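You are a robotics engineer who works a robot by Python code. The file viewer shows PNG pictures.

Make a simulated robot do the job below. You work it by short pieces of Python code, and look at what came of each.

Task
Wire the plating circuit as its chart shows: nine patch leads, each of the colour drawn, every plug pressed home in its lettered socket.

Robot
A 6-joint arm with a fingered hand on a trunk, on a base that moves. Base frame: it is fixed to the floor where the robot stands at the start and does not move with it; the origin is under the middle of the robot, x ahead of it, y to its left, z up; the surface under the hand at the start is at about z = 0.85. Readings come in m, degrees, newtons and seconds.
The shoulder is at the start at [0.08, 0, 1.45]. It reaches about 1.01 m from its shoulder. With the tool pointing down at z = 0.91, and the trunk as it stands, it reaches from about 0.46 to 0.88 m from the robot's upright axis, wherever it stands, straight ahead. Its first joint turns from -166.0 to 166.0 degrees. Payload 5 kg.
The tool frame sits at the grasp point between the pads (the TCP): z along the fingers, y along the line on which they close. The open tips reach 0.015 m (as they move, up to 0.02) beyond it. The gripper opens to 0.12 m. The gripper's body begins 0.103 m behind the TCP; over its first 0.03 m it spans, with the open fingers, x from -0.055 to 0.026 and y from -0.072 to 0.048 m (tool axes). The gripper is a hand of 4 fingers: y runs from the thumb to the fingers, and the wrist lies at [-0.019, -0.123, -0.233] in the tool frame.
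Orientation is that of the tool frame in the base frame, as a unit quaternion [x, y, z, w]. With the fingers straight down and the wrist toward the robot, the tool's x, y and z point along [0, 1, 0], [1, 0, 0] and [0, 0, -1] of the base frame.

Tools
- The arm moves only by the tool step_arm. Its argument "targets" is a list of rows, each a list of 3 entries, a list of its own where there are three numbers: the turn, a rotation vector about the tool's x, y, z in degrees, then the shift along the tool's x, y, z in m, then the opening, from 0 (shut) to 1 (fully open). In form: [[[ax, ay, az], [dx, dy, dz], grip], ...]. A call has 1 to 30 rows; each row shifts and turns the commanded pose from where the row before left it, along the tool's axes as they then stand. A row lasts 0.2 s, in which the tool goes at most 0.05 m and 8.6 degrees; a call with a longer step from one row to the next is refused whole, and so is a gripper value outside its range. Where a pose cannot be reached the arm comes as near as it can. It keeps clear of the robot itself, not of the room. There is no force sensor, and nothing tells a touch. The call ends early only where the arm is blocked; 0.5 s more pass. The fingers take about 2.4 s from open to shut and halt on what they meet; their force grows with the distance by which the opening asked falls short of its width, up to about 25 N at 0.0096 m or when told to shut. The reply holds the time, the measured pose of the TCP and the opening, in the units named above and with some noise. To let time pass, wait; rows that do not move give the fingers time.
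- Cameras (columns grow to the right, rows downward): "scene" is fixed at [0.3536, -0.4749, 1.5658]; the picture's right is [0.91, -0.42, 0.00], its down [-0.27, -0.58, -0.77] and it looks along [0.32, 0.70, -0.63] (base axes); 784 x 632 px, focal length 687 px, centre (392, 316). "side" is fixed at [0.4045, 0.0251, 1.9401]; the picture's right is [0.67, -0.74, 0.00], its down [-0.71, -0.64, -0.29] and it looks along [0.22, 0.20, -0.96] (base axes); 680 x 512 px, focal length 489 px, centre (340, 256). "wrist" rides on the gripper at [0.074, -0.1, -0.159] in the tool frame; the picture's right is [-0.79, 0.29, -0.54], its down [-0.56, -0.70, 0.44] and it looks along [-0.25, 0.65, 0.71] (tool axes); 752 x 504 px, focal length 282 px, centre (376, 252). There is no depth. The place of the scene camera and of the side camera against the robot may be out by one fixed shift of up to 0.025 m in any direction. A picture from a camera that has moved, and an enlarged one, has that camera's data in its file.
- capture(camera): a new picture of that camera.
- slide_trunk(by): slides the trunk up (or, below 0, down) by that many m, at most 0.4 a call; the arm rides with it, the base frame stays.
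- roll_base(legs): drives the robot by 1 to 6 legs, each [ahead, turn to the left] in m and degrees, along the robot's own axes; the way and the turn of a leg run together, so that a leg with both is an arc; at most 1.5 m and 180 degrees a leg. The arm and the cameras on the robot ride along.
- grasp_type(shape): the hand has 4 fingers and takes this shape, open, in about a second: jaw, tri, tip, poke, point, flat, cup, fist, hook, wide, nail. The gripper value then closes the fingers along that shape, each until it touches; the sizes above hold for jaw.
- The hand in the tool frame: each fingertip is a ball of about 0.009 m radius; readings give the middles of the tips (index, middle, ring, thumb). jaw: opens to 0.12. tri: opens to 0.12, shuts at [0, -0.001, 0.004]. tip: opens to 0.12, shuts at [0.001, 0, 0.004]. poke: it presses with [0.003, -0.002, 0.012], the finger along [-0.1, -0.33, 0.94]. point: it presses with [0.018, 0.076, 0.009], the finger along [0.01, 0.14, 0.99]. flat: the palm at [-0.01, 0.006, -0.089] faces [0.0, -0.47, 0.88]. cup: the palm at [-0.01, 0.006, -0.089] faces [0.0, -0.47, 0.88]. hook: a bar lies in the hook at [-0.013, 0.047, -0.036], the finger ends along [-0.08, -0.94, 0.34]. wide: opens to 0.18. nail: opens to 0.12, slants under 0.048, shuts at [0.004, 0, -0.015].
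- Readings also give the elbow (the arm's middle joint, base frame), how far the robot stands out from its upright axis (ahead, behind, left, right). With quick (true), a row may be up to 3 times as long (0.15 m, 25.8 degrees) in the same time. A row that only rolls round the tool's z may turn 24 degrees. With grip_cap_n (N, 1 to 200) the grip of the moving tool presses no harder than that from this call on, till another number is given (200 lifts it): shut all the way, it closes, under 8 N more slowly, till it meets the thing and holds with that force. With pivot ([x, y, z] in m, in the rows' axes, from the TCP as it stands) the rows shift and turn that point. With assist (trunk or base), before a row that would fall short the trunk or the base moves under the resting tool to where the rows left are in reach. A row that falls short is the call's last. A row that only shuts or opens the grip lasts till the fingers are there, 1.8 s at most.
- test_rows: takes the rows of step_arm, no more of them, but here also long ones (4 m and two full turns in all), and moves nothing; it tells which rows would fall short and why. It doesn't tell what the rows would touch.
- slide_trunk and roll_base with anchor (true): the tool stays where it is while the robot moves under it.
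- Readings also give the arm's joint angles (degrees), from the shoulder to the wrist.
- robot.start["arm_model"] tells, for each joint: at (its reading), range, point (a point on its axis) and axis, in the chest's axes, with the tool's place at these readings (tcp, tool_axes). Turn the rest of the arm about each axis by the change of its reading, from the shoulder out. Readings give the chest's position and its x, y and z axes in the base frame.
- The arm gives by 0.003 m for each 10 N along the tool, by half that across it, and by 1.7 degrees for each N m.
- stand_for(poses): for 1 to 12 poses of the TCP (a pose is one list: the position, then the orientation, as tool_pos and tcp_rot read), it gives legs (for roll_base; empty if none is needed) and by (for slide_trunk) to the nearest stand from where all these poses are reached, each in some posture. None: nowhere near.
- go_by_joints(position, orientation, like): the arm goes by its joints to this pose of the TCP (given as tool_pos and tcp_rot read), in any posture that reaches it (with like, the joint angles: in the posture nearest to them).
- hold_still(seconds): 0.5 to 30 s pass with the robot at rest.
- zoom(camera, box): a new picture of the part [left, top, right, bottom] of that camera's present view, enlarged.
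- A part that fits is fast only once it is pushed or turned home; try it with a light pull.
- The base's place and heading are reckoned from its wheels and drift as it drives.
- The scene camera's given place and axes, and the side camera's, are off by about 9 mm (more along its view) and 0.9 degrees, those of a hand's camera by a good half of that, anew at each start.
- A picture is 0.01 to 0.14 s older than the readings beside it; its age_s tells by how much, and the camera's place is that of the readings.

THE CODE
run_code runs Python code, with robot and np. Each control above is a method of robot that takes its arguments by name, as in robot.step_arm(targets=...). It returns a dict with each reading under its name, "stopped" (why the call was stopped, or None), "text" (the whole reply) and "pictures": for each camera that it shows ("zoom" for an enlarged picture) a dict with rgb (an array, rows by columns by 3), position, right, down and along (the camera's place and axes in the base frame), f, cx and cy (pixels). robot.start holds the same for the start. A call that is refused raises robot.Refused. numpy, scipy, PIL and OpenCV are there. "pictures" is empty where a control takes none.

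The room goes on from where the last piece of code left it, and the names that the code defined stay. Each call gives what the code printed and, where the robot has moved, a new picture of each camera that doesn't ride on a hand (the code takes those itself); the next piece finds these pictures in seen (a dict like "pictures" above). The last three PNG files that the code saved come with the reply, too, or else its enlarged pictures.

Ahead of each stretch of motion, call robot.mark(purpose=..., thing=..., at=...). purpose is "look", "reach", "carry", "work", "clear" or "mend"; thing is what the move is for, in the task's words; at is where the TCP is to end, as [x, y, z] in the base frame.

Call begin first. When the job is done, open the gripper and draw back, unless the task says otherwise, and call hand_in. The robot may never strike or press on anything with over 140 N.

Request:
begin()

```text
The code runs in /workdir/runs/start0.
time: 0.0
tool_pos: [0.443, 0.3935, 1.1055]
tcp_rot: [0.707, 0.707, 0.002, 0.0]
grip_width: 0.1198
shape: jaw
fingertips: [[0.0073, 0.0677, 0.004], [-0.0138, 0.0687, 0.0048], [-0.0364, 0.0688, 0.0003], [0.0005, -0.0691, 0.0027]]
joint angles: [-57.4, 24.5, 0.0, 117.4, -34.1, -115.2, 35.1]
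elbow: [0.1872, 0.1709, 1.0964]
trunk travel left (down, up): [-0.729, 0.111]
robot x, y, heading: [-0.0022, -0.0003, 0.1]
stands out: [0.535, 0.296, 0.485, 0.338]
chest position: [0.0015, 0.0003, 1.4497]
chest axes: [[1.0, 0.0, -0.0001], [0.0, 1.0, -0.0001], [0.0001, 0.0001, 1.0]]
at 0 s; pictures: scene, side
```

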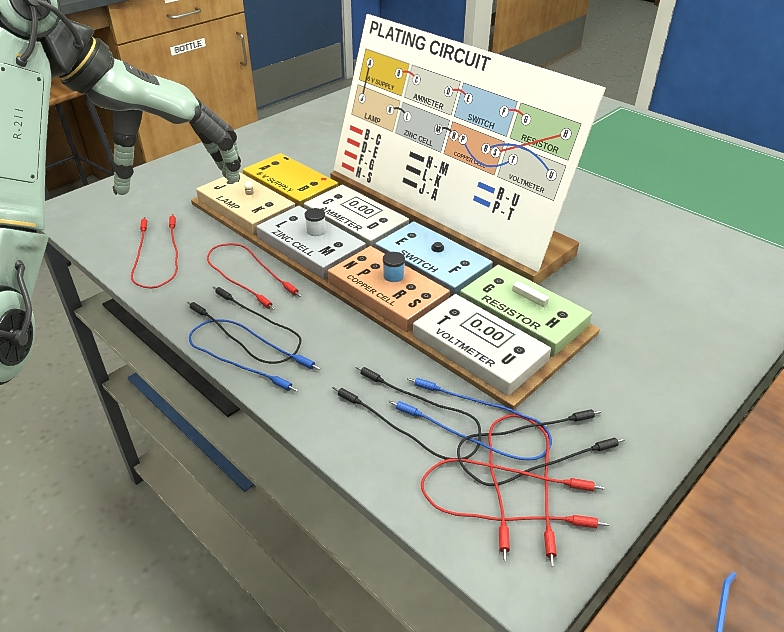

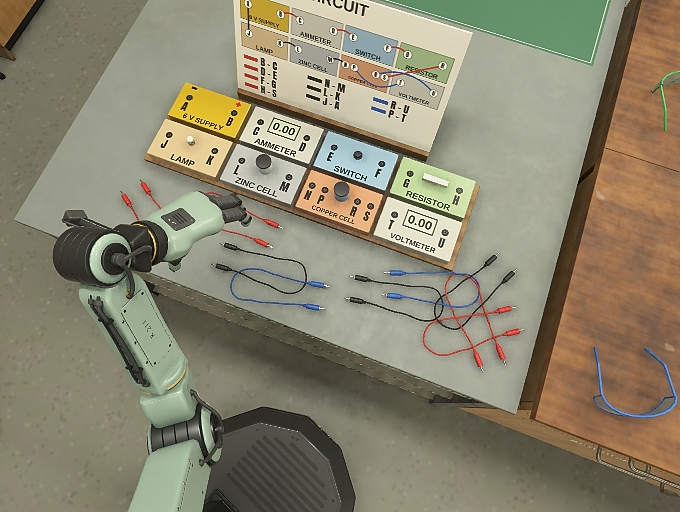

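```python
import pprint
print({k:(v if k!='pictures' else list(v)) for k,v in robot.start.items()})
from PIL import Image
def save(p,name): Image.fromarray(p['rgb']).save(name)
r=robot.zoom(camera='scene',box=[330,10,610,250]); save(r['pictures']['zoom'],'a.png')
print({k:v for k,v in r['pictures']['zoom'].items() if k!='rgb'}, r['pictures']['zoom']['rgb'].shape)
r=robot.zoom(camera='side',box=[140,70,490,290]); save(r['pictures']['zoom'],'b.png')
r=robot.capture(camera='wrist'); save(r['pictures']['wrist'],'c.png')
print({k:v for k,v in r['pictures']['wrist'].items() if k!='rgb'})
```

```text
{'stopped': None, 'text': 'time: 0.0\ntool_pos: [0.443, 0.3935, 1.1055]\ntcp_rot: [0.707, 0.707, 0.002, 0.0]\ngrip_width: 0.1198\nshape: jaw\nfingertips: [[0.0073, 0.0677, 0.004], [-0.0138, 0.0687, 0.0048], [-0.0364, 0.0688, 0.0003], [0.0005, -0.0691, 0.0027]]\njoint angles: [-57.4, 24.5, 0.0, 117.4, -34.1, -115.2, 35.1]\nelbow: [0.1872, 0.1709, 1.0964]\ntrunk travel left (down, up): [-0.729, 0.111]\nrobot x, y, heading: [-0.0022, -0.0003, 0.1]\nstands out: [0.535, 0.296, 0.485, 0.338]\nchest position: [0.0015, 0.0003, 1.4497]\nchest axes: [[1.0, 0.0, -0.0001], [0.0, 1.0, -0.0001], [0.0001, 0.0001, 1.0]]', 'time': 0.0, 'tool_pos': [0.443, 0.3935, 1.1055], 'tcp_rot': [0.707, 0.707, 0.002, 0.0], 'grip_width': 0.1198, 'shape': 'jaw', 'fingertips': [[0.0073, 0.0677, 0.004], [-0.0138, 0.0687, 0.0048], [-0.0364, 0.0688, 0.0003], [0.0005, -0.0691, 0.0027]], 'joint angles': [-57.4, 24.5, 0.0, 117.4, -34.1, -115.2, 35.1], 'elbow': [0.1872, 0.1709, 1.0964], 'trunk travel left (down, up)': [-0.729, 0.111], 'robot x, y, heading': [-0.0022, -0.0003, 0.1], 'stands out': [0.535, 0.296, 0.485, 0.338], 'chest position': [0.0015, 0.0003, 1.4497], 'chest axes': [[1.0, 0.0, -0.0001], [0.0, 1.0, -0.0001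], [0.0001, 0.0001, 1.0]], 'pictures': ['scene', 'wrist', 'side'], 'arm_model': {'at': [-57.4, 24.45, 0.0, 117.45, -34.15, -115.17, 35.11], 'range': [[-164.0, 164.0], [-66.0, 124.0], [0.0, 0.0], [2.0, 147.0], [-164.0, 164.0], [-115.0, 115.0], [-172.0, 172.0]], 'point': [[0.0799, -0.0002, 0.1051], [0.0799, -0.0002, 0.0001], [0.1072, 0.0424, -0.1111], [0.1897, 0.1715, -0.3545], [0.2423, 0.2537, -0.2927], [0.3191, 0.3738, -0.1108], [0.3614, 0.3739, -0.1666]], 'axis': [[0.0001, 0.0001, -1.0], [0.8424, -0.5388, 0.0], [0.0, 0.0, 0.0], [0.8424, -0.5388, 0.0], [0.3324, 0.5197, 0.7871], [0.4592, -0.8181, 0.3462], [0.6043, 0.0019, -0.7968]], 'slides': [False, False, False, False, False, False, False], 'tcp': [0.4427, 0.3938, -0.3434], 'tool_axes': [[-0.0011, 1.0, 0.0016], [1.0, 0.0011, 0.0031], [0.0031, 0.0016, -1.0]]}}
{'position': array([ 0.3536, -0.4749,  1.5658]), 'right': array([ 0.9081, -0.4188,  0.    ]), 'down': array([-0.2653, -0.5753, -0.7738]), 'along': array([ 0.324 ,  0.7026, -0.6335]), 'f': 1809.1, 'cx': 186.6, 'cy': 805.8, 'age_s': 0.092} (632, 784, 3)
{'position': array([0.342 , 0.4676, 1.2639]), 'right': array([ 0.2874, -0.7893,  0.5426]), 'down': array([-0.6983, -0.5604, -0.4454]), 'along': array([ 0.6557, -0.2509, -0.7121]), 'f': 281.7, 'cx': 376.0, 'cy': 252.0, 'age_s': 0.037}
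at 0 s; pictures: a.png, b.png, c.png
```

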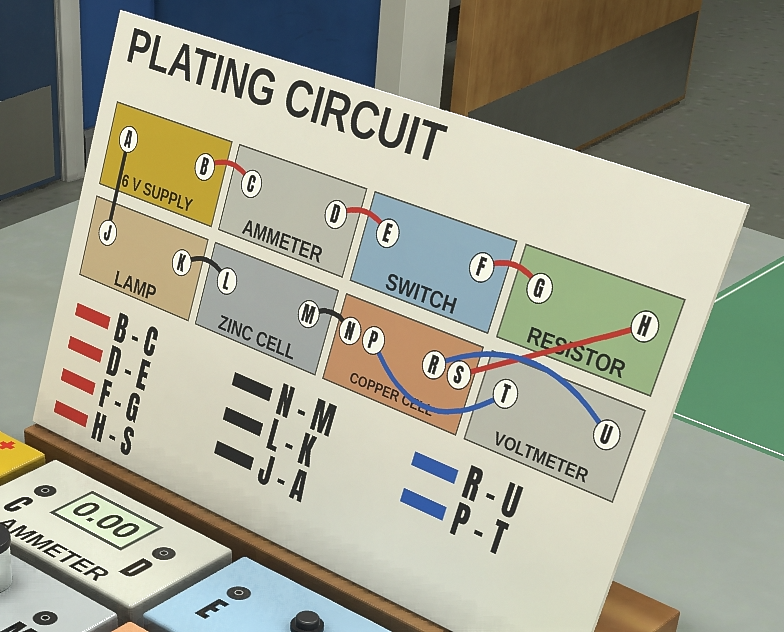

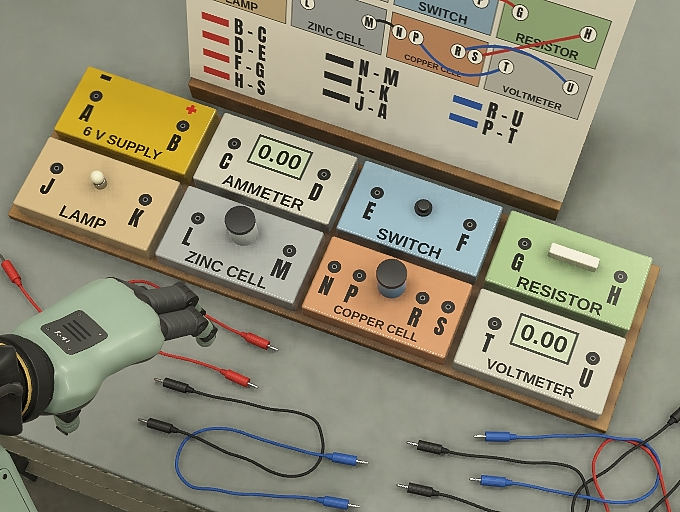

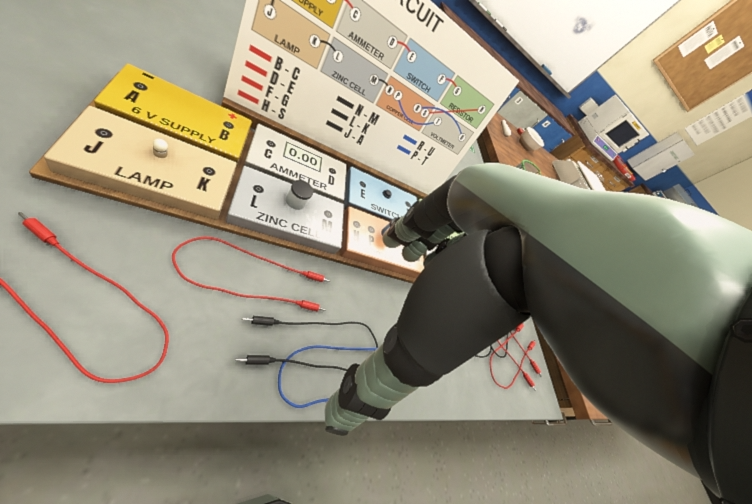

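```python
Z={}
def zoom(cam,box,name=None):
    p=robot.zoom(camera=cam,box=box)['pictures']['zoom']
    if name: save(p,name); Z[name]=p
    return p
zoom('scene',[320,350,640,580],'a.png')
zoom('side',[335,235,535,385],'b.png')
zoom('scene',[115,200,345,400],'c.png')
for k in Z: print({kk:v for kk,v in Z[k].items() if kk!='rgb'})
```

```text
{'position': array([ 0.3536, -0.4749,  1.5658]), 'right': array([ 0.9081, -0.4188,  0.    ]), 'down': array([-0.2653, -0.5753, -0.7738]), 'along': array([ 0.324 ,  0.7026, -0.6335]), 'f': 1683.1, 'cx': 176.4, 'cy': -49.1, 'age_s': 0.092}
{'position': array([0.4045, 0.0251, 1.9401]), 'right': array([ 0.6675, -0.7446,  0.    ]), 'down': array([-0.712 , -0.6383, -0.2927]), 'along': array([ 0.218 ,  0.1954, -0.9562]), 'f': 1663.4, 'cx': 17.0, 'cy': 72.4, 'age_s': 0.095}
{'position': array([ 0.3536, -0.4749,  1.5658]), 'right': array([ 0.9081, -0.4188,  0.    ]), 'down': array([-0.2653, -0.5753, -0.7738]), 'along': array([ 0.324 ,  0.7026, -0.6335]), 'f': 2170.9, 'cx': 903.9, 'cy': 366.6, 'age_s': 0.092}
at 0 s; pictures: a.png, b.png, c.png
```

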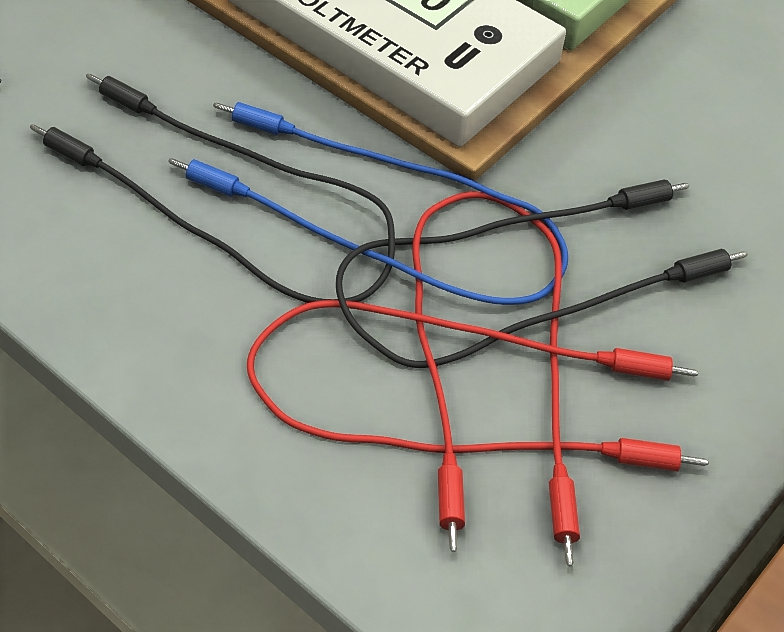

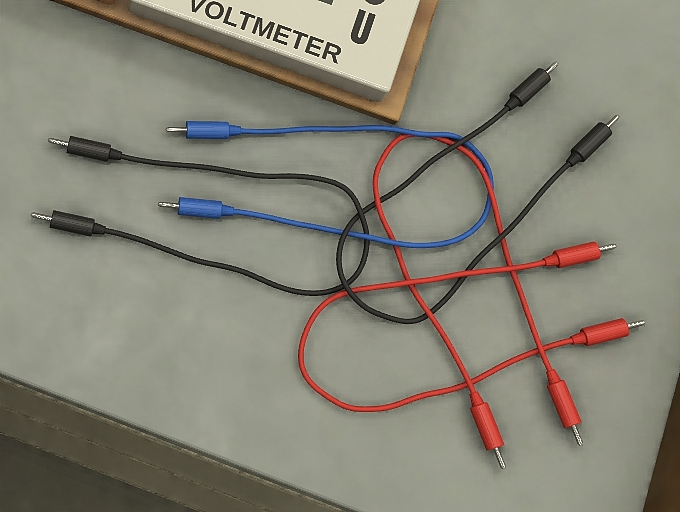

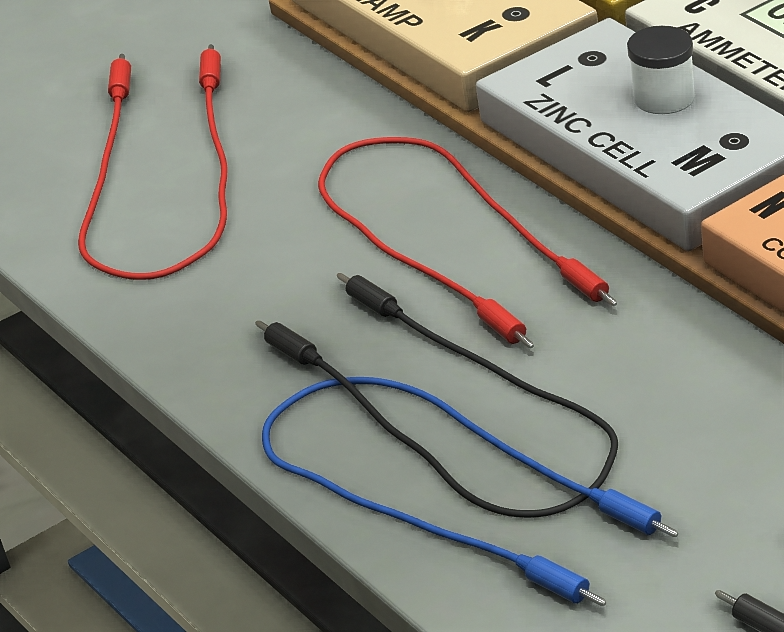

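```python
import cv2, scipy
from scipy.spatial.transform import Rotation as Rot
np.set_printoptions(precision=4,suppress=True,linewidth=150)
CAM={c:{k:v for k,v in robot.start['pictures'][c].items() if k!='rgb'} for c in ['scene','side','wrist']}
print(CAM)
def ray(p,u,v):
    d=p['along']+(u-p['cx'])/p['f']*p['right']+(v-p['cy'])/p['f']*p['down']
    return np.array(p['position']),d/np.linalg.norm(d)
def proj(p,X):
    d=np.asarray(X)-p['position']
    z=d@p['along']
    return np.stack([p['cx']+p['f']*(d@p['right'])/z,p['cy']+p['f']*(d@p['down'])/z],-1)
def onz(p,u,v,z):
    o,d=ray(p,u,v); return o+d*(z-o[2])/d[2]
def tri(rays):
    A=np.zeros((3,3));b=np.zeros(3)
    for o,d in rays:
        M=np.eye(3)-np.outer(d,d);A+=M;b+=M@o
    X=np.linalg.solve(A,b)
    return X,[float(np.linalg.norm(np.cross(X-o,d))) for o,d in rays]
zoom('scene',[190,140,390,301],'a.png')
zoom('scene',[320,210,600,400],'b.png')
zoom('side',[140,70,330,213],'c.png')
for k in Z: print({kk:v for kk,v in Z[k].items() if kk in('f','cx','cy')})
```

```text
{'scene': {'position': array([ 0.3536, -0.4749,  1.5658]), 'right': array([ 0.9081, -0.4188,  0.    ]), 'down': array([-0.2653, -0.5753, -0.7738]), 'along': array([ 0.324 ,  0.7026, -0.6335]), 'f': 687.0, 'cx': 392.0, 'cy': 316.0, 'age_s': 0.092}, 'side': {'position': array([0.4045, 0.0251, 1.9401]), 'right': array([ 0.6675, -0.7446,  0.    ]), 'down': array([-0.712 , -0.6383, -0.2927]), 'along': array([ 0.218 ,  0.1954, -0.9562]), 'f': 489.2, 'cx': 340.0, 'cy': 256.0, 'age_s': 0.095}, 'wrist': {'position': array([0.342 , 0.4676, 1.2639]), 'right': array([ 0.2874, -0.7893,  0.5426]), 'down': array([-0.6983, -0.5604, -0.4454]), 'along': array([ 0.6557, -0.2509, -0.7121]), 'f': 281.7, 'cx': 376.0, 'cy': 252.0, 'age_s': 0.037}}
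{'f': 2693.0, 'cx': 791.8, 'cy': 690.4}
{'f': 1923.6, 'cx': 201.6, 'cy': 346.8}
{'f': 1750.9, 'cx': 715.8, 'cy': 665.8}
at 0 s; pictures: a.png, b.png, c.png
```

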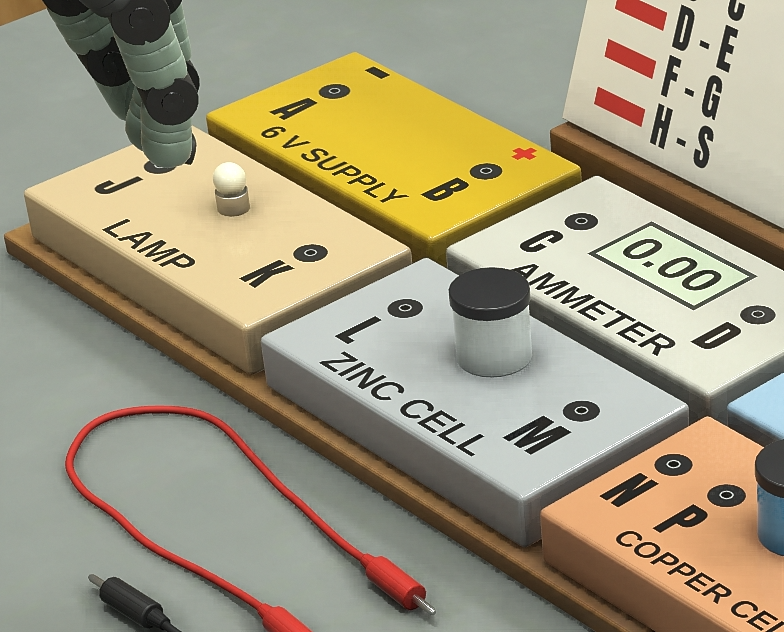

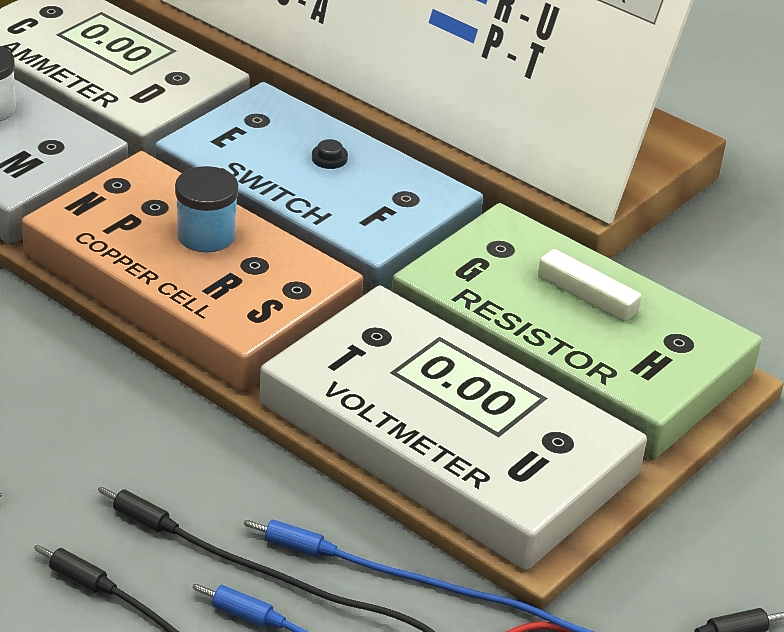

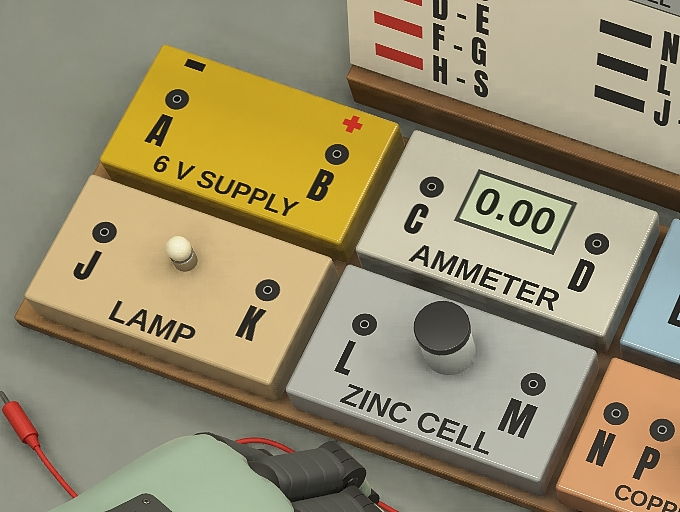

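```python
def toorig(p,cam,u,v):
    c=CAM[cam]
    return np.array([(u-p['cx'])/p['f']*c['f']+c['cx'],(v-p['cy'])/p['f']*c['f']+c['cy']])
sc={}
for k,uv in dict(A=(334,91),B=(486,171),C=(581,221),D=(758,315),K=(310,253),L=(405,308),M=(581,411),N=(673,464),P=(726,495)).items(): sc[k]=toorig(Z['a.png'],'scene',*uv)
for k,uv in dict(E=(257,120),F=(406,199),G=(500,249),H=(678,343),R=(254,266),S=(297,290),T=(376,337),U=(558,442)).items(): sc[k]=toorig(Z['b.png'],'scene',*uv)
sd={}
for k,uv in dict(A=(177,99),B=(337,154),C=(431,187),D=(596,244),J=(104,232),K=(267,290),L=(364,324),M=(533,384),N=(616,413),P=(662,430)).items(): sd[k]=toorig(Z['c.png'],'side',*uv)
pp=zoom('side',[140,70,490,290])
for k,uv in dict(E=(377,193),F=(470,225),G=(525,244),H=(621,277),R=(422,298),S=(448,307),T=(494,323),U=(593,358)).items(): sd[k]=toorig(pp,'side',*uv)
def ringfit(cam,uv,half=40,rad=9):
    # enlarged view, dark disc -> ellipse centre
    W,H={'scene':(784,632),'side':(680,512),'wrist':(752,504)}[cam]
    w=W/6;h=H/6
    l=min(max(uv[0]-w/2,0),W-w);t=min(max(uv[1]-h/2,0),H-h)
    p=zoom(cam,[l,t,l+w,t+h])
    c=CAM[cam]; s=p['f']/c['f']
    u=(uv[0]-c['cx'])*s+p['cx'];v=(uv[1]-c['cy'])*s+p['cy']
    g=p['rgb'].astype(float).max(2)
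    R=int(rad*s); u0=int(u-R);v0=int(v-R)
    sub=g[v0:v0+2*R,u0:u0+2*R]
    th=(np.percentile(sub,8)+np.percentile(sub,80))/2
    m=(sub<th).astype(np.uint8)
    cs,_=cv2.findContours(m,cv2.RETR_EXTERNAL,cv2.CHAIN_APPROX_NONE)
    cs=[x for x in cs if len(x)>20 and cv2.pointPolygonTest(x,(R,R),True)>-3]
    e=cv2.fitEllipse(max(cs,key=len))
    return toorig(p,cam,e[0][0]+u0+.5,e[0][1]+v0+.5),np.array(e[1])/s
SC={};SD={}
for k in sorted(sd):
    SD[k],s2=ringfit('side',sd[k])
    if k in sc:
        SC[k],s1=ringfit('scene',sc[k])
        X,e=tri([ray(CAM['scene'],*SC[k]),ray(CAM['side'],*SD[k])])
        print(k,SC[k]-sc[k],SD[k]-sd[k],s1,s2,X,np.round(e,4))
zoom('wrist',[0,50,380,305],'a.png');zoom('wrist',[150,200,450,420],'b.png');
```

```text
A [0.1081 0.1386] [0.0181 0.1274] [3.5571 7.8519] [5.5042 6.5783] [0.6782 0.7636 0.9327] [0.0102 0.0102]
B [0.0097 0.1406] [0.0006 0.1314] [3.9524 8.2113] [5.6542 6.5978] [0.7208 0.6553 0.9307] [0.0099 0.0099]
C [0.0771 0.1979] [0.219  0.0367] [4.1826 8.4475] [5.7547 6.6051] [0.7456 0.592  0.9295] [0.0097 0.0097]
D [-0.0384 -0.0095] [ 0.2496 -0.0028] [4.6379 8.8895] [5.8754 6.6732] [0.7884 0.4834 0.9275] [0.0093 0.0093]
E [0.0344 0.2599] [0.1188 0.0005] [4.9928 9.1457] [5.9193 6.7468] [0.8134 0.4199 0.9263] [0.0092 0.0092]
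F [-0.0405  0.105 ] [-0.0606 -0.056 ] [5.5324 9.7151] [6.0765 6.8005] [0.8564 0.3109 0.9241] [0.0089 0.0089]
G [0.2264 0.1104] [-0.0895 -0.0907] [ 5.8679 10.0878] [6.0948 6.8666] [0.8816 0.2471 0.9228] [0.0087 0.0087]
H [0.2961 0.1208] [-0.2003 -0.1053] [ 6.5025 10.92  ] [6.2168 7.0423] [0.9249 0.1376 0.9205] [0.0084 0.0084]
K [0.1345 0.093 ] [0.2241 0.0906] [4.3058 8.6765] [5.9325 6.7778] [0.6207 0.6176 0.9289] [0.01 0.01]
L [0.0327 0.1258] [0.1565 0.1717] [4.6108 8.893 ] [6.0457 6.8588] [0.6454 0.5542 0.9279] [0.0098 0.0098]
M [0.0952 0.0475] [0.0556 0.135 ] [5.1747 9.3168] [6.1795 6.8614] [0.6881 0.4453 0.9259] [0.0094 0.0094]
N [0.1169 0.2349] [0.0149 0.2097] [5.451  9.5912] [6.2805 6.889 ] [0.7088 0.3926 0.9248] [0.0093 0.0093]
P [0.1217 0.2036] [0.0472 0.0349] [5.6309 9.7086] [6.2725 6.9514] [0.7202 0.3635 0.9243] [0.0092 0.0092]
R [ 0.243 -0.024] [0.326  0.0881] [ 6.0927 10.0946] [6.3894 6.9615] [0.7487 0.2906 0.923 ] [0.009 0.009]
S [-0.0396  0.1988] [0.0826 0.0971] [ 6.2807 10.278 ] [6.4007 7.0183] [0.7602 0.2615 0.9223] [0.0089 0.0089]
T [0.2673 0.0304] [0.3991 0.3639] [ 6.6286 10.6396] [6.4644 7.0584] [0.781  0.2086 0.9213] [0.0088 0.0088]
U [-0.0277  0.2614] [-0.0971  0.2386] [ 7.4464 11.4783] [6.551  7.2109] [0.8241 0.0989 0.919 ] [0.0085 0.0085]
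at 0 s; pictures: a.png, b.png
```

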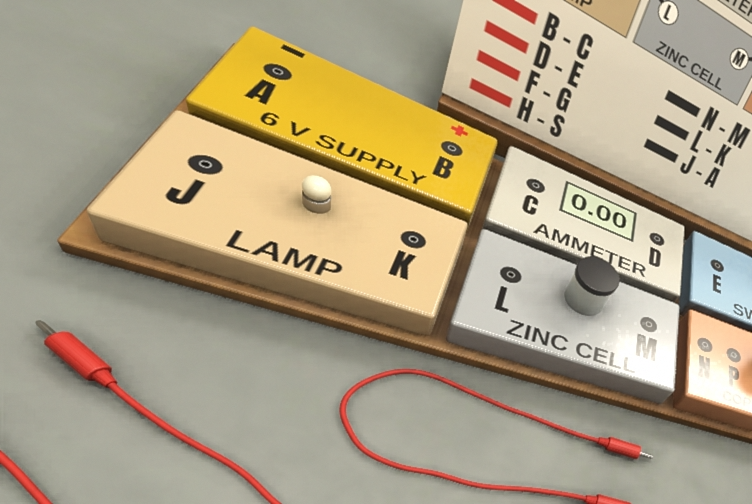

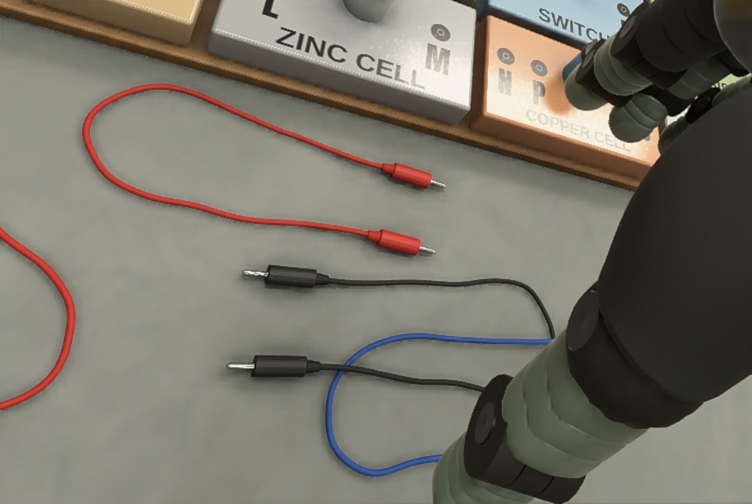

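```python
pa=Z['a.png']
wr={k:toorig(pa,'wrist',*uv) for k,uv in dict(A=(277,72),B=(452,148),C=(536,186),D=(657,239),E=(717,266),J=(204,164),K=(413,239),L=(511,274),M=(649,324),N=(706,344),P=(734,354)).items()}
WR={}
for k in wr:
    try:
        WR[k],s=ringfit('wrist',wr[k],rad=12 if k in 'AJ' else 8); print(k,WR[k],WR[k]-wr[k],s)
    except Exception as e: print(k,e)
zoom('scene',[90,90,260,227],'a.png');zoom('side',[140,170,270,280],'b.png');zoom('wrist',[300,160,520,450],'c.png');
for k in Z: print({kk:v for kk,v in Z[k].items() if kk in('f','cx','cy')})
```

```text
A [140.5043  86.3753] [ 0.325  -0.1152] [ 6.997  14.7636]
B [228.6038 125.2317] [-0.0968  0.2976] [ 6.2275 11.3427]
C [271.0424 143.9492] [-0.1484 -0.2066] [5.8025 9.9761]
D [332.3893 171.0159] [-0.0077  0.0508] [5.0487 8.3255]
E [362.8569 184.4453] [ 0.1098 -0.1773] [4.6249 7.7443]
J [103.877  133.3184] [0.6237 0.291 ] [ 9.2294 17.7156]
K [209.1213 171.2858] [0.1483 0.3207] [ 8.1272 12.9675]
L [258.436  189.0769] [-0.109   0.4075] [ 7.5228 11.1667]
M [328.192  214.2282] [-0.1583  0.2671] [6.4607 9.1648]
N [356.683  224.5063] [-0.4999  0.4284] [5.9262 8.5871]
P [371.1884 229.7514] [-0.1579  0.6152] [5.6442 8.3306]
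{'f': 3168.3, 'cx': 1392.8, 'cy': 1042.4}
{'f': 2277.1, 'cx': 968.4, 'cy': 400.3}
{'f': 489.6, 'cx': 316.9, 'cy': 159.9}
at 0 s; pictures: a.png, b.png, c.png
```

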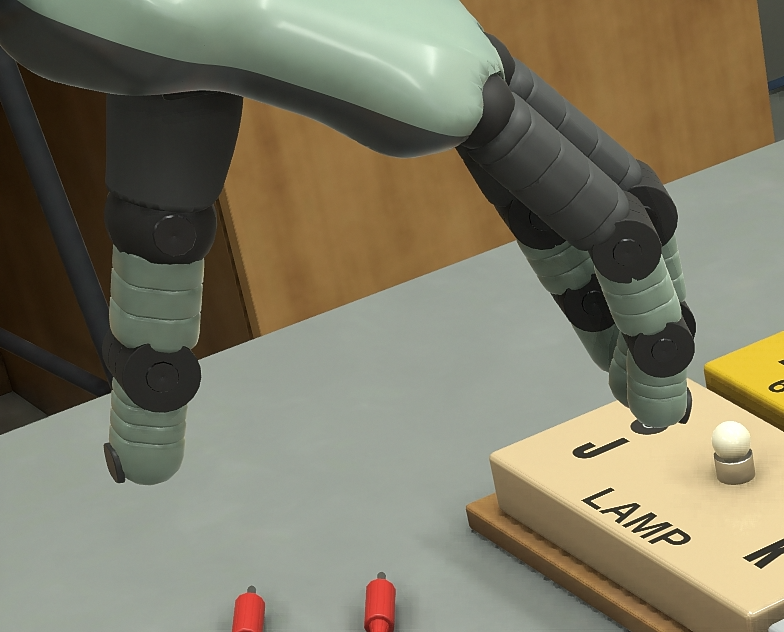

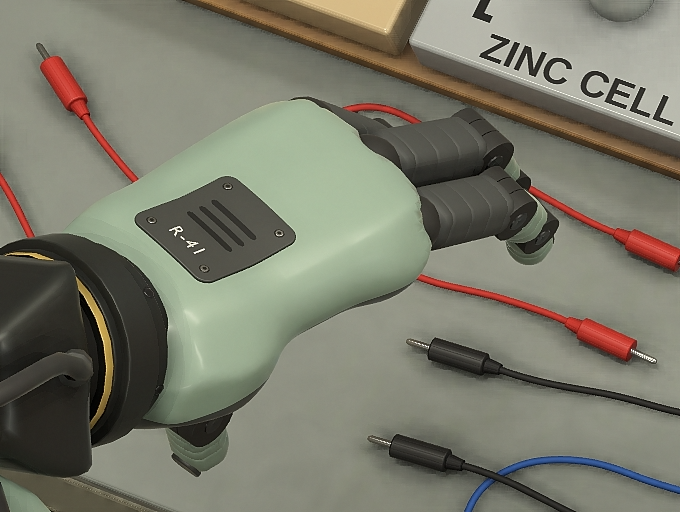

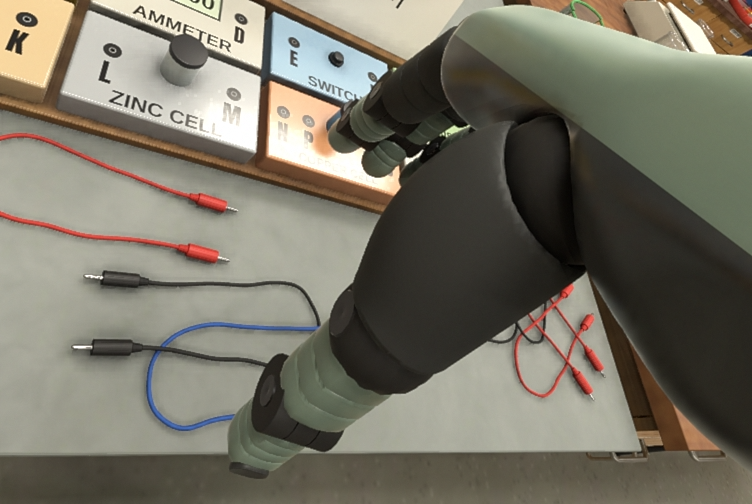

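```python
zoom('scene',[400,395,570,532],'a.png');zoom('side',[405,255,525,345],'b.png');zoom('scene',[490,470,620,575],'c.png');
for k in Z: print({kk:v for kk,v in Z[k].items() if kk in('f','cx','cy')})
```

```text
{'f': 3168.3, 'cx': -36.9, 'cy': -364.2}
{'f': 2772.3, 'cx': -368.3, 'cy': 6.7}
{'f': 4135.1, 'cx': -589.1, 'cy': -926.9}
at 0 s; pictures: a.png, b.png, c.png
```

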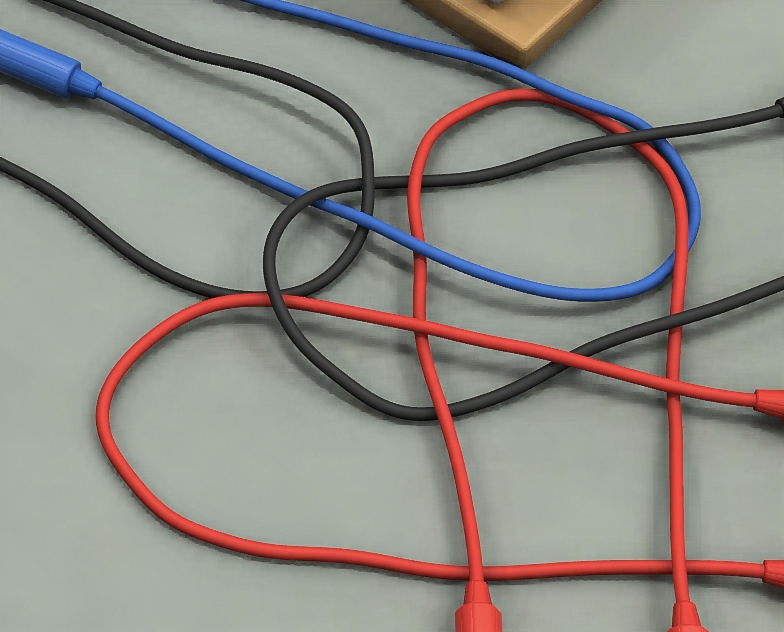

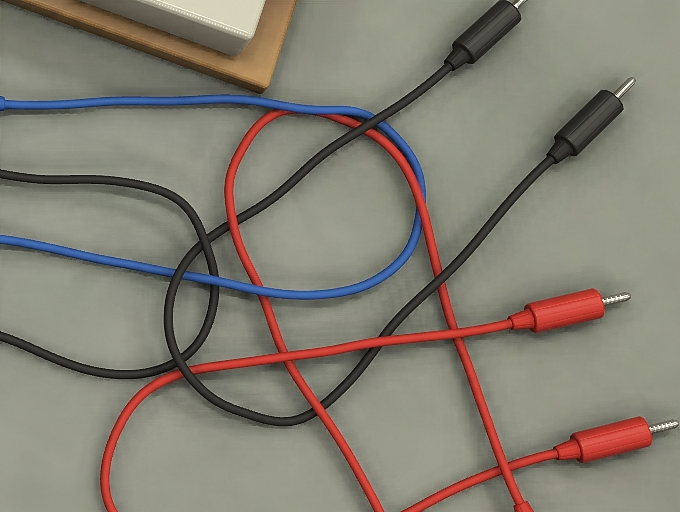

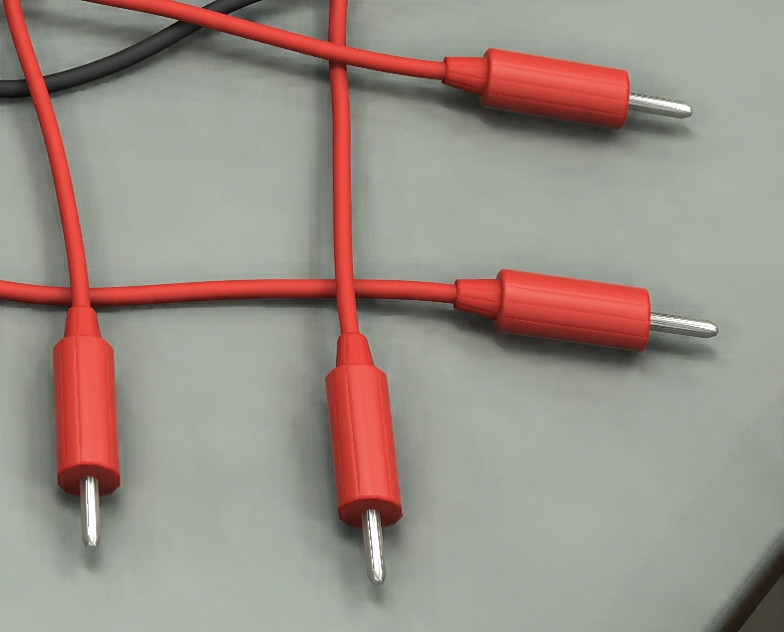

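```python
from scipy.optimize import least_squares
def fake(cam,f,cx,cy): return dict(f=f,cx=cx,cy=cy)
st=robot.start
Tpos0=np.array(st['tool_pos']);TR0=Rot.from_quat(st['tcp_rot']).as_matrix()
def camR(p): return np.stack([p['right'],p['down'],p['along']],1)
w=CAM['wrist']
print('wrist in tool',TR0.T@(w['position']-Tpos0),'\n',TR0.T@camR(w))
# extra points: pin tips
s1=fake('scene',1683.1,176.4,-49.1); s2=fake('scene',2170.9,903.9,366.6); d1=fake('side',1663.4,17.0,72.4); d2=fake('side',2277.1,968.4,400.3)
ex={}
def add(n,cam,p,u,v): ex.setdefault(n,{})[cam]=toorig(p,cam,u,v)
for n,a,b in [('K2a',(87,76),(48,140)),('K2b',(31,126),(32,216)),('B2a',(214,106),(167,130)),('B2b',(169,161),(159,205)),('K3a',(689,186),(557,63)),('K3b',(746,254),(617,116)),('R3a',(697,373),(615,246)),('R3b',(708,462),(644,324)),('R4a',(570,565),(580,444)),('R4b',(453,551),(503,468))]:
    add(n,'scene',s1,*a);add(n,'side',d1,*b)
add('K1a','scene',s2,338,275);add('K1a','side',d2,407,342)
add('K1b','scene',s2,257,322);add('K1b','side',d2,368,438)
add('R2b','scene',s2,533,346);add('R2b','side',d2,656,361)
add('R1a','scene',s2,211,45);add('R1a','side',d2,38,44)
wb=zoom('wrist',[150,200,450,420]);
add('K1a','wrist',wb,243,273);add('K1b','wrist',wb,228,366);add('R2b','wrist',wb,435,252)
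add('R2a','wrist',wb,445,186);add('R2a','scene',s2,616,304)
wa=zoom('wrist',[0,50,380,305]); add('R1a','wrist',wa,38,322)
wc=fake('wrist',489.6,316.9,159.9); add('R4b','wrist',wc,593,400); add('R4a','wrist',wc,604,376)
sh=fake('scene',3168.3,1392.8,1042.4)
tips=np.array(st['fingertips'])
hand=[('scene',toorig(sh,'scene',147,450),Tpos0+TR0@tips[3]),('scene',toorig(sh,'scene',657,399),Tpos0+TR0@tips[2]),
      ('side',toorig(d2,'side',526,245),Tpos0+TR0@tips[2]),('side',toorig(d2,'side',201,447),Tpos0+TR0@tips[3])]
for c,uv,X in hand: print(c,uv,proj(CAM[c],X))
names=sorted(SD); en=sorted(ex)
def adj(p,d):
    R=Rot.from_rotvec(d[3:6]).as_matrix()@camR(p)
    return dict(p,position=p['position']+d[:3],right=R[:,0],down=R[:,1],along=R[:,2])
def unpack(x):
    cs=dict(scene=adj(CAM['scene'],x[0:6]+np.r_[x[18:21],0,0,0]),side=adj(CAM['side'],x[6:12]+np.r_[x[18:21],0,0,0]),wrist=adj(CAM['wrist'],x[12:18]))
    P={k:np.r_[x[23+2*i:25+2*i],x[21]] for i,k in enumerate(names)}
    o=23+2*len(names)
    E={k:np.r_[x[o+2*i:o+2+2*i],x[22]] for i,k in enumerate(en)}
    return cs,P,E
def res(x):
    cs,P,E=unpack(x);r=[]
    for c,D in (('scene',SC),('side',SD),('wrist',WR)):
        for k in D: r+=list((proj(cs[c],P[k])-D[k])/0.12)
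    for k in ex:
        for c in ex[k]: r+=list((proj(cs[c],E[k])-ex[k][c])/0.5)
    for c,uv,X in hand: r+=list((proj(cs[c],X)-uv)/1.0)
    r+=list(x[0:3]/.006)+list(x[3:6]/.01)+list(x[6:9]/.006)+list(x[9:12]/.01)+list(x[12:15]/.0035)+list(x[15:18]/.006)+list(x[18:21]/.013)
    return np.array(r)
x0=np.r_[np.zeros(21),0.89,0.857,np.concatenate([onz(CAM['side'],*SD[k],.89)[:2] for k in names]),np.concatenate([onz(CAM['scene'],*ex[k]['scene'],.857)[:2] for k in en])]
s=least_squares(res,x0,x_scale=0.01,loss='soft_l1')
x=s.x;print(x[:21].reshape(-1,3),x[21:23]); print(np.round(res(x),1))
cs,P,E=unpack(x)
for k in P: print(k,P[k])
for k in E: print(k,E[k])
print(np.sqrt(np.diag(np.linalg.inv(s.jac.T@s.jac)))[:27])
```

```text
wrist in tool [ 0.0745 -0.1006 -0.1585] 
 [[-0.7878 -0.5617 -0.2529]
 [ 0.2889 -0.6996  0.6537]
 [-0.544   0.4418  0.7132]]
scene [121.8663 187.5466] [131.3444 205.1975]
scene [232.4524 176.488 ] [240.328  194.3251]
side [244.9571 222.6362] [243.1076 231.7385]
side [175.1359 266.0328] [173.3378 273.7569]
[[ 0.004  -0.0024 -0.0004]
 [-0.0135  0.0019 -0.0053]
 [-0.0049  0.0028 -0.0015]
 [-0.0076  0.0068 -0.0007]
 [-0.003  -0.0005  0.0009]
 [ 0.0053  0.0033 -0.0022]
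 [-0.0021  0.0017 -0.012 ]] [0.8905 0.8565]
[ 0.2  0.2 -0.1 -0.  -0.1  0.  -0.1  0.1  0.   0.1  0.   0.   0.   0.   0.   0.1 -0.1 -0.4 -0.  -0.3 -0.1 -0.2  0.1 -0.1  0.1  0.1  0.1  0.1  0.
 -0.1  0.1 -0.   0.1  0.   0.2  0.1 -0.1 -0.  -0.1 -0.2  0.  -0.1  0.1  0.  -0.   0.  -0.  -0.  -0.  -0.1  0.2 -0.1 -0.2 -0.1 -0.2 -0.   0.1 -0.1
  0.1  0.2  0.1  0.2 -0.1 -0.  -0.   0.1 -0.1  0.1 -0.2  0.  -0.2 -0.1  0.2 -0.1  0.2 -0.   0.  -0.1 -0.2 -0.  -0.1  0.1  0.2  0.1  0.2  0.1  0.1
  0.1 -0.2  0.  -0.3 -0.1 -0.1 -0.3  0.3  0.2  0.   0.6 -0.3 -0.6  0.2 -0.2 -0.2  0.3  0.2  0.2 -0.4 -0.1 -0.2 -0.3  0.6  0.3 -0.2 -0.2  0.4  0.2
 -0.1  0.1  0.1 -0.2 -0.2  0.6  0.  -1.4  0.  -0.5  0.5  0.5 -0.1  0.4 -0.  -0.2 -0.   0.1  0.5 -0.  -0.1  0.3  0.1 -0.1 -0.  -0.1 -0.   0.3  0.4
  0.1 -0.3 -0.1 -0.4  0.1  0.2  0.2  0.1 -0.4  0.3  0.5  0.3  0.1 -0.2 -0.1  0.1 -0.  -0.1 -0.1 -0.2 -0.1 -0.2  0.2  0.6  0.4 -0.3 -0.4  0.7 -0.4
 -0.1 -1.4  0.2 -0.5 -0.8  0.5 -0.2 -0.8  0.7 -0.1 -0.9 -0.1  0.3  0.9  0.6 -0.4 -0.2  0.1 -0.9]
A [0.6809 0.7746 0.8905]
B [0.7235 0.663  0.8905]
C [0.7483 0.5979 0.8905]
D [0.7909 0.4862 0.8905]
E [0.8158 0.421  0.8905]
F [0.8584 0.3094 0.8905]
G [0.8833 0.2442 0.8905]
H [0.9259 0.1325 0.8905]
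J [0.5786 0.7359 0.8905]
K [0.6212 0.6243 0.8905]
L [0.646  0.5591 0.8905]
M [0.6886 0.4474 0.8905]
N [0.7092 0.3933 0.8905]
P [0.7206 0.3635 0.8905]
R [0.749  0.2891 0.8905]
S [0.7604 0.2592 0.8905]
T [0.781  0.2053 0.8905]
U [0.8236 0.0935 0.8905]
B2a [0.6698 0.1384 0.8565]
B2b [0.6279 0.1099 0.8565]
K1a [0.4711 0.4656 0.8565]
K1b [0.4242 0.444  0.8565]
K2a [0.6125 0.1924 0.8565]
K2b [0.5674 0.1673 0.8565]
K3a [ 0.8807 -0.0273  0.8565]
K3b [ 0.8777 -0.079   0.8565]
R1a [0.457  0.7219 0.8565]
R2a [0.5954 0.3819 0.8565]
R2b [0.5459 0.367  0.8565]
R3a [ 0.8056 -0.1292  0.8565]
R3b [ 0.7779 -0.1723  0.8565]
R4a [ 0.6882 -0.1881  0.8565]
R4b [ 0.6441 -0.1602  0.8565]
[0.0057 0.0052 0.0045 0.0013 0.0016 0.0046 0.0057 0.005  0.0046 0.0027 0.0033 0.0046 0.0013 0.002  0.002  0.0014 0.0023 0.0046 0.0061 0.0062 0.0062
 0.0025 0.0027 0.0029 0.0042 0.0028 0.0035]
at 0 s; pictures: 066_zoom.png, 067_zoom.png
```

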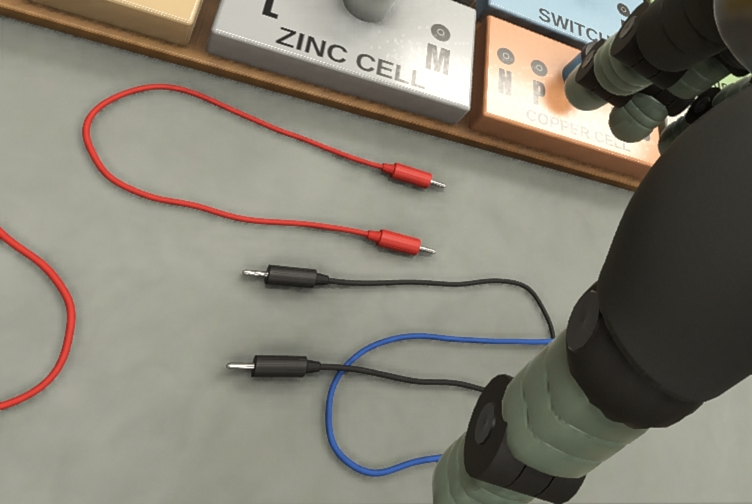

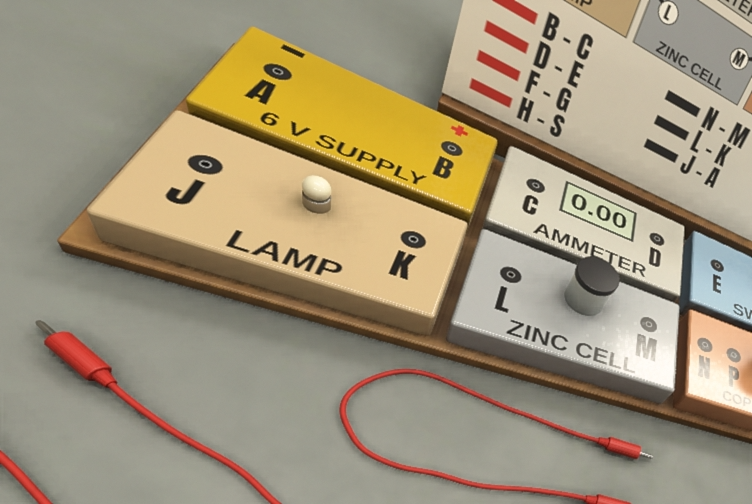

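```python
SIZE={'scene':(784,632),'side':(680,512),'wrist':(752,504)}
def mosaic(cam,n=3):
    W,H=SIZE[cam]; out=np.zeros((H*n,W*n,3),np.uint8)
    for i in range(n):
        for j in range(n):
            p=robot.zoom(camera=cam,box=[j*W/n,i*H/n,(j+1)*W/n,(i+1)*H/n])['pictures']['zoom']
            s=p['f']/CAM[cam]['f']
            # map to the mosaic
            k=n/s
            M=np.array([[k,0,CAM[cam]['cx']*n-k*p['cx']+0.5*k-0.5],[0,k,CAM[cam]['cy']*n-k*p['cy']+0.5*k-0.5]])
            wv=cv2.warpAffine(p['rgb'],M,(W*n,H*n),borderMode=cv2.BORDER_REPLICATE)
            out[i*H:(i+1)*H,j*W:(j+1)*W]=wv[i*H:(i+1)*H,j*W:(j+1)*W]
    return out
CS=cs
def ortho(cam,img,z,xr,yr,res=0.001,frame=None,grid=0.1):
    n=img.shape[1]/SIZE[cam][0]
    # picture: up = +x, left = +y
    xs=np.arange(xr[1],xr[0],-res);ys=np.arange(yr[1],yr[0],-res)
    X,Y=np.meshgrid(xs,ys,indexing='ij')
    Pw=np.stack([X,Y,np.full_like(X,z)],-1)
    if frame is not None: Pw=frame(Pw)
    uv=proj(CS[cam],Pw)*n-0.5
    o=cv2.remap(img,uv[...,0].astype(np.float32),uv[...,1].astype(np.float32),cv2.INTER_LINEAR)
    o=np.ascontiguousarray(o)
    if grid:
        ov=o.copy()
        for gx in np.arange(np.ceil(xr[0]/grid)*grid,xr[1],grid):
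            r=int((xr[1]-gx)/res);cv2.line(ov,(0,r),(o.shape[1],r),(255,255,0),1);cv2.putText(o,'%.2f'%gx,(2,r-2),0,.45,(255,255,255),1)
        for gy in np.arange(np.ceil(yr[0]/grid)*grid,yr[1],grid):
            c=int((yr[1]-gy)/res);cv2.line(ov,(c,0),(c,o.shape[0]),(255,255,0),1);cv2.putText(o,'%.2f'%gy,(c+2,12),0,.45,(255,255,255),1)
        o=cv2.addWeighted(o,.75,ov,.25,0)
    return o
M0={c:mosaic(c) for c in('scene','side')}
Image.fromarray(ortho('side',M0['side'],0.852,(0.1,1.2),(-0.45,1.05),0.00125)).save('a.png')
Image.fromarray(ortho('scene',M0['scene'],0.852,(0.1,1.2),(-0.45,1.05),0.00125)).save('b.png')
```

```text
at 0 s; pictures: a.png, b.png
```

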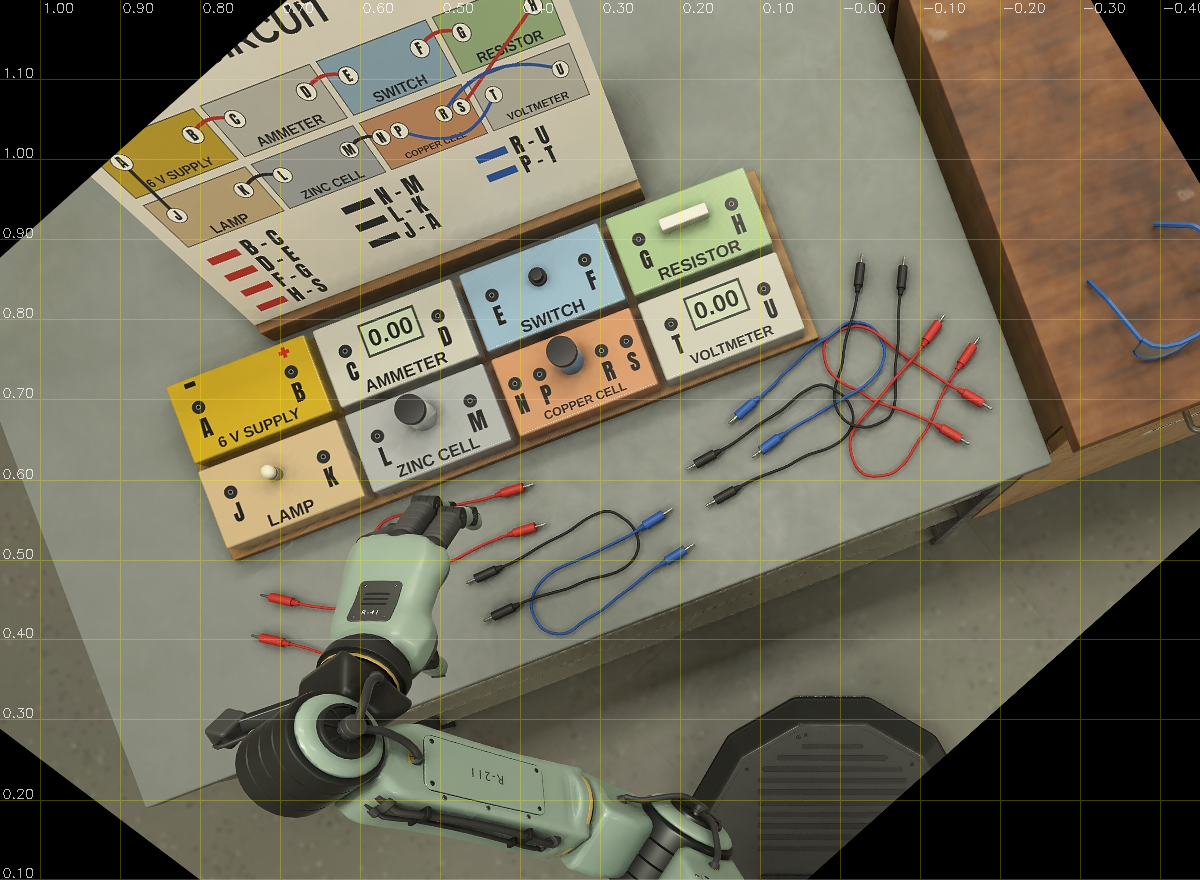

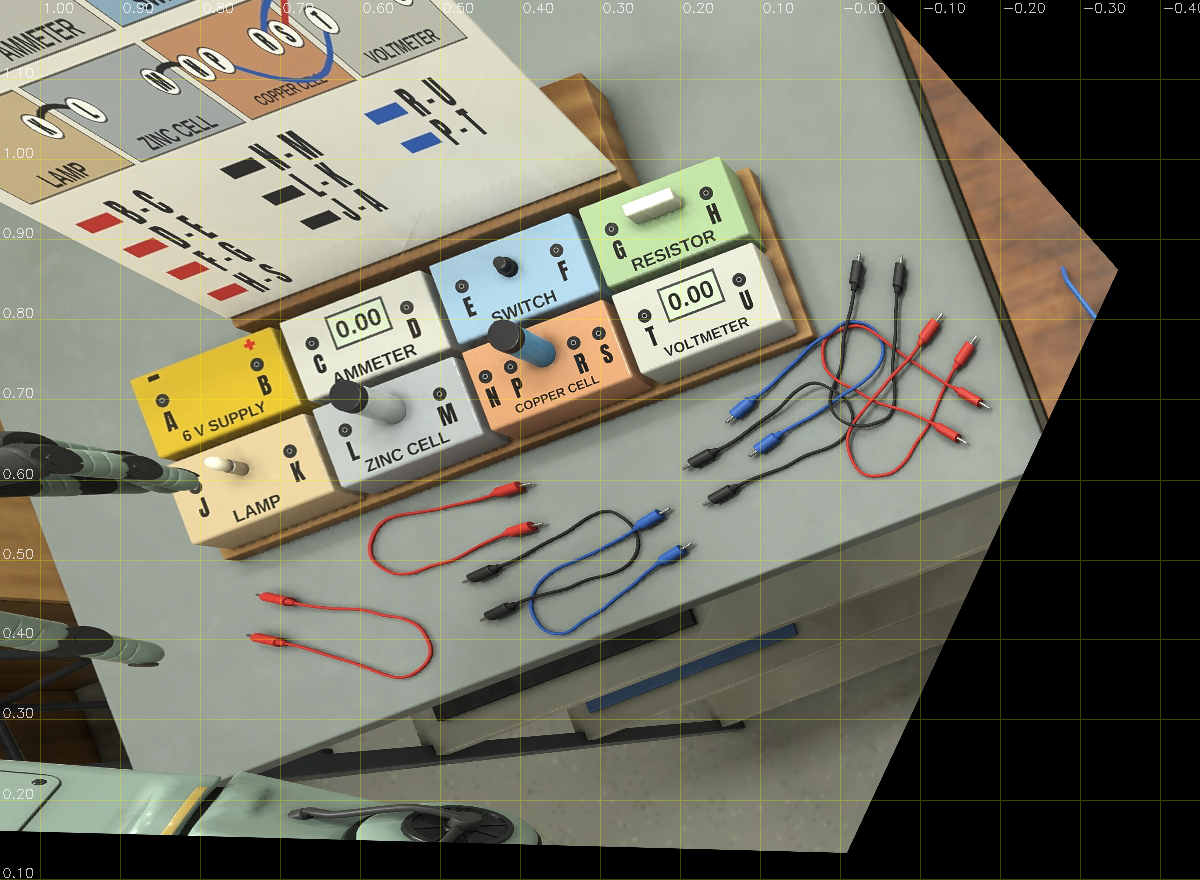

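```python
robot.mark(purpose='reach',thing='first red lead plug',at=[0.45,0.69,0.86])
r=robot.grasp_type(shape='tip'); print(r['text'])
LAST=r
zoom('scene',[30,20,270,214],'a.png');zoom('side',[50,170,270,300],'b.png');save(robot.capture(camera='wrist')['pictures']['wrist'],'c.png')
for k in Z: print({kk:v for kk,v in Z[k].items() if kk in('f','cx','cy')})
```

```text
time: 0.9
tool_pos: [0.4428, 0.3934, 1.1055]
tcp_rot: [0.708, 0.707, 0.002, 0.0]
grip_width: 0.1159
shape: tip
fingertips: [[0.0, 0.0635, 0.0052], [-0.0118, -0.0041, -0.0498], [-0.0327, -0.0081, -0.0632], [-0.0004, -0.07, 0.0017]]
joint angles: [-57.4, 24.5, 0.0, 117.4, -34.2, -115.2, 35.1]
elbow: [0.1872, 0.1709, 1.0964]
trunk travel left (down, up): [-0.729, 0.111]
robot x, y, heading: [-0.0022, -0.0003, 0.1]
stands out: [0.519, 0.296, 0.485, 0.338]
chest position: [0.0014, 0.0003, 1.4497]
chest axes: [[1.0, 0.0, 0.0], [0.0, 1.0, -0.0001], [0.0, 0.0001, 1.0]]
{'f': 2238.0, 'cx': 1180.4, 'cy': 964.3}
{'f': 1512.1, 'cx': 896.4, 'cy': 320.9}
{'f': 4135.1, 'cx': -589.1, 'cy': -926.9}
at 1 s; pictures: scene, side, a.png, b.png, c.png
```

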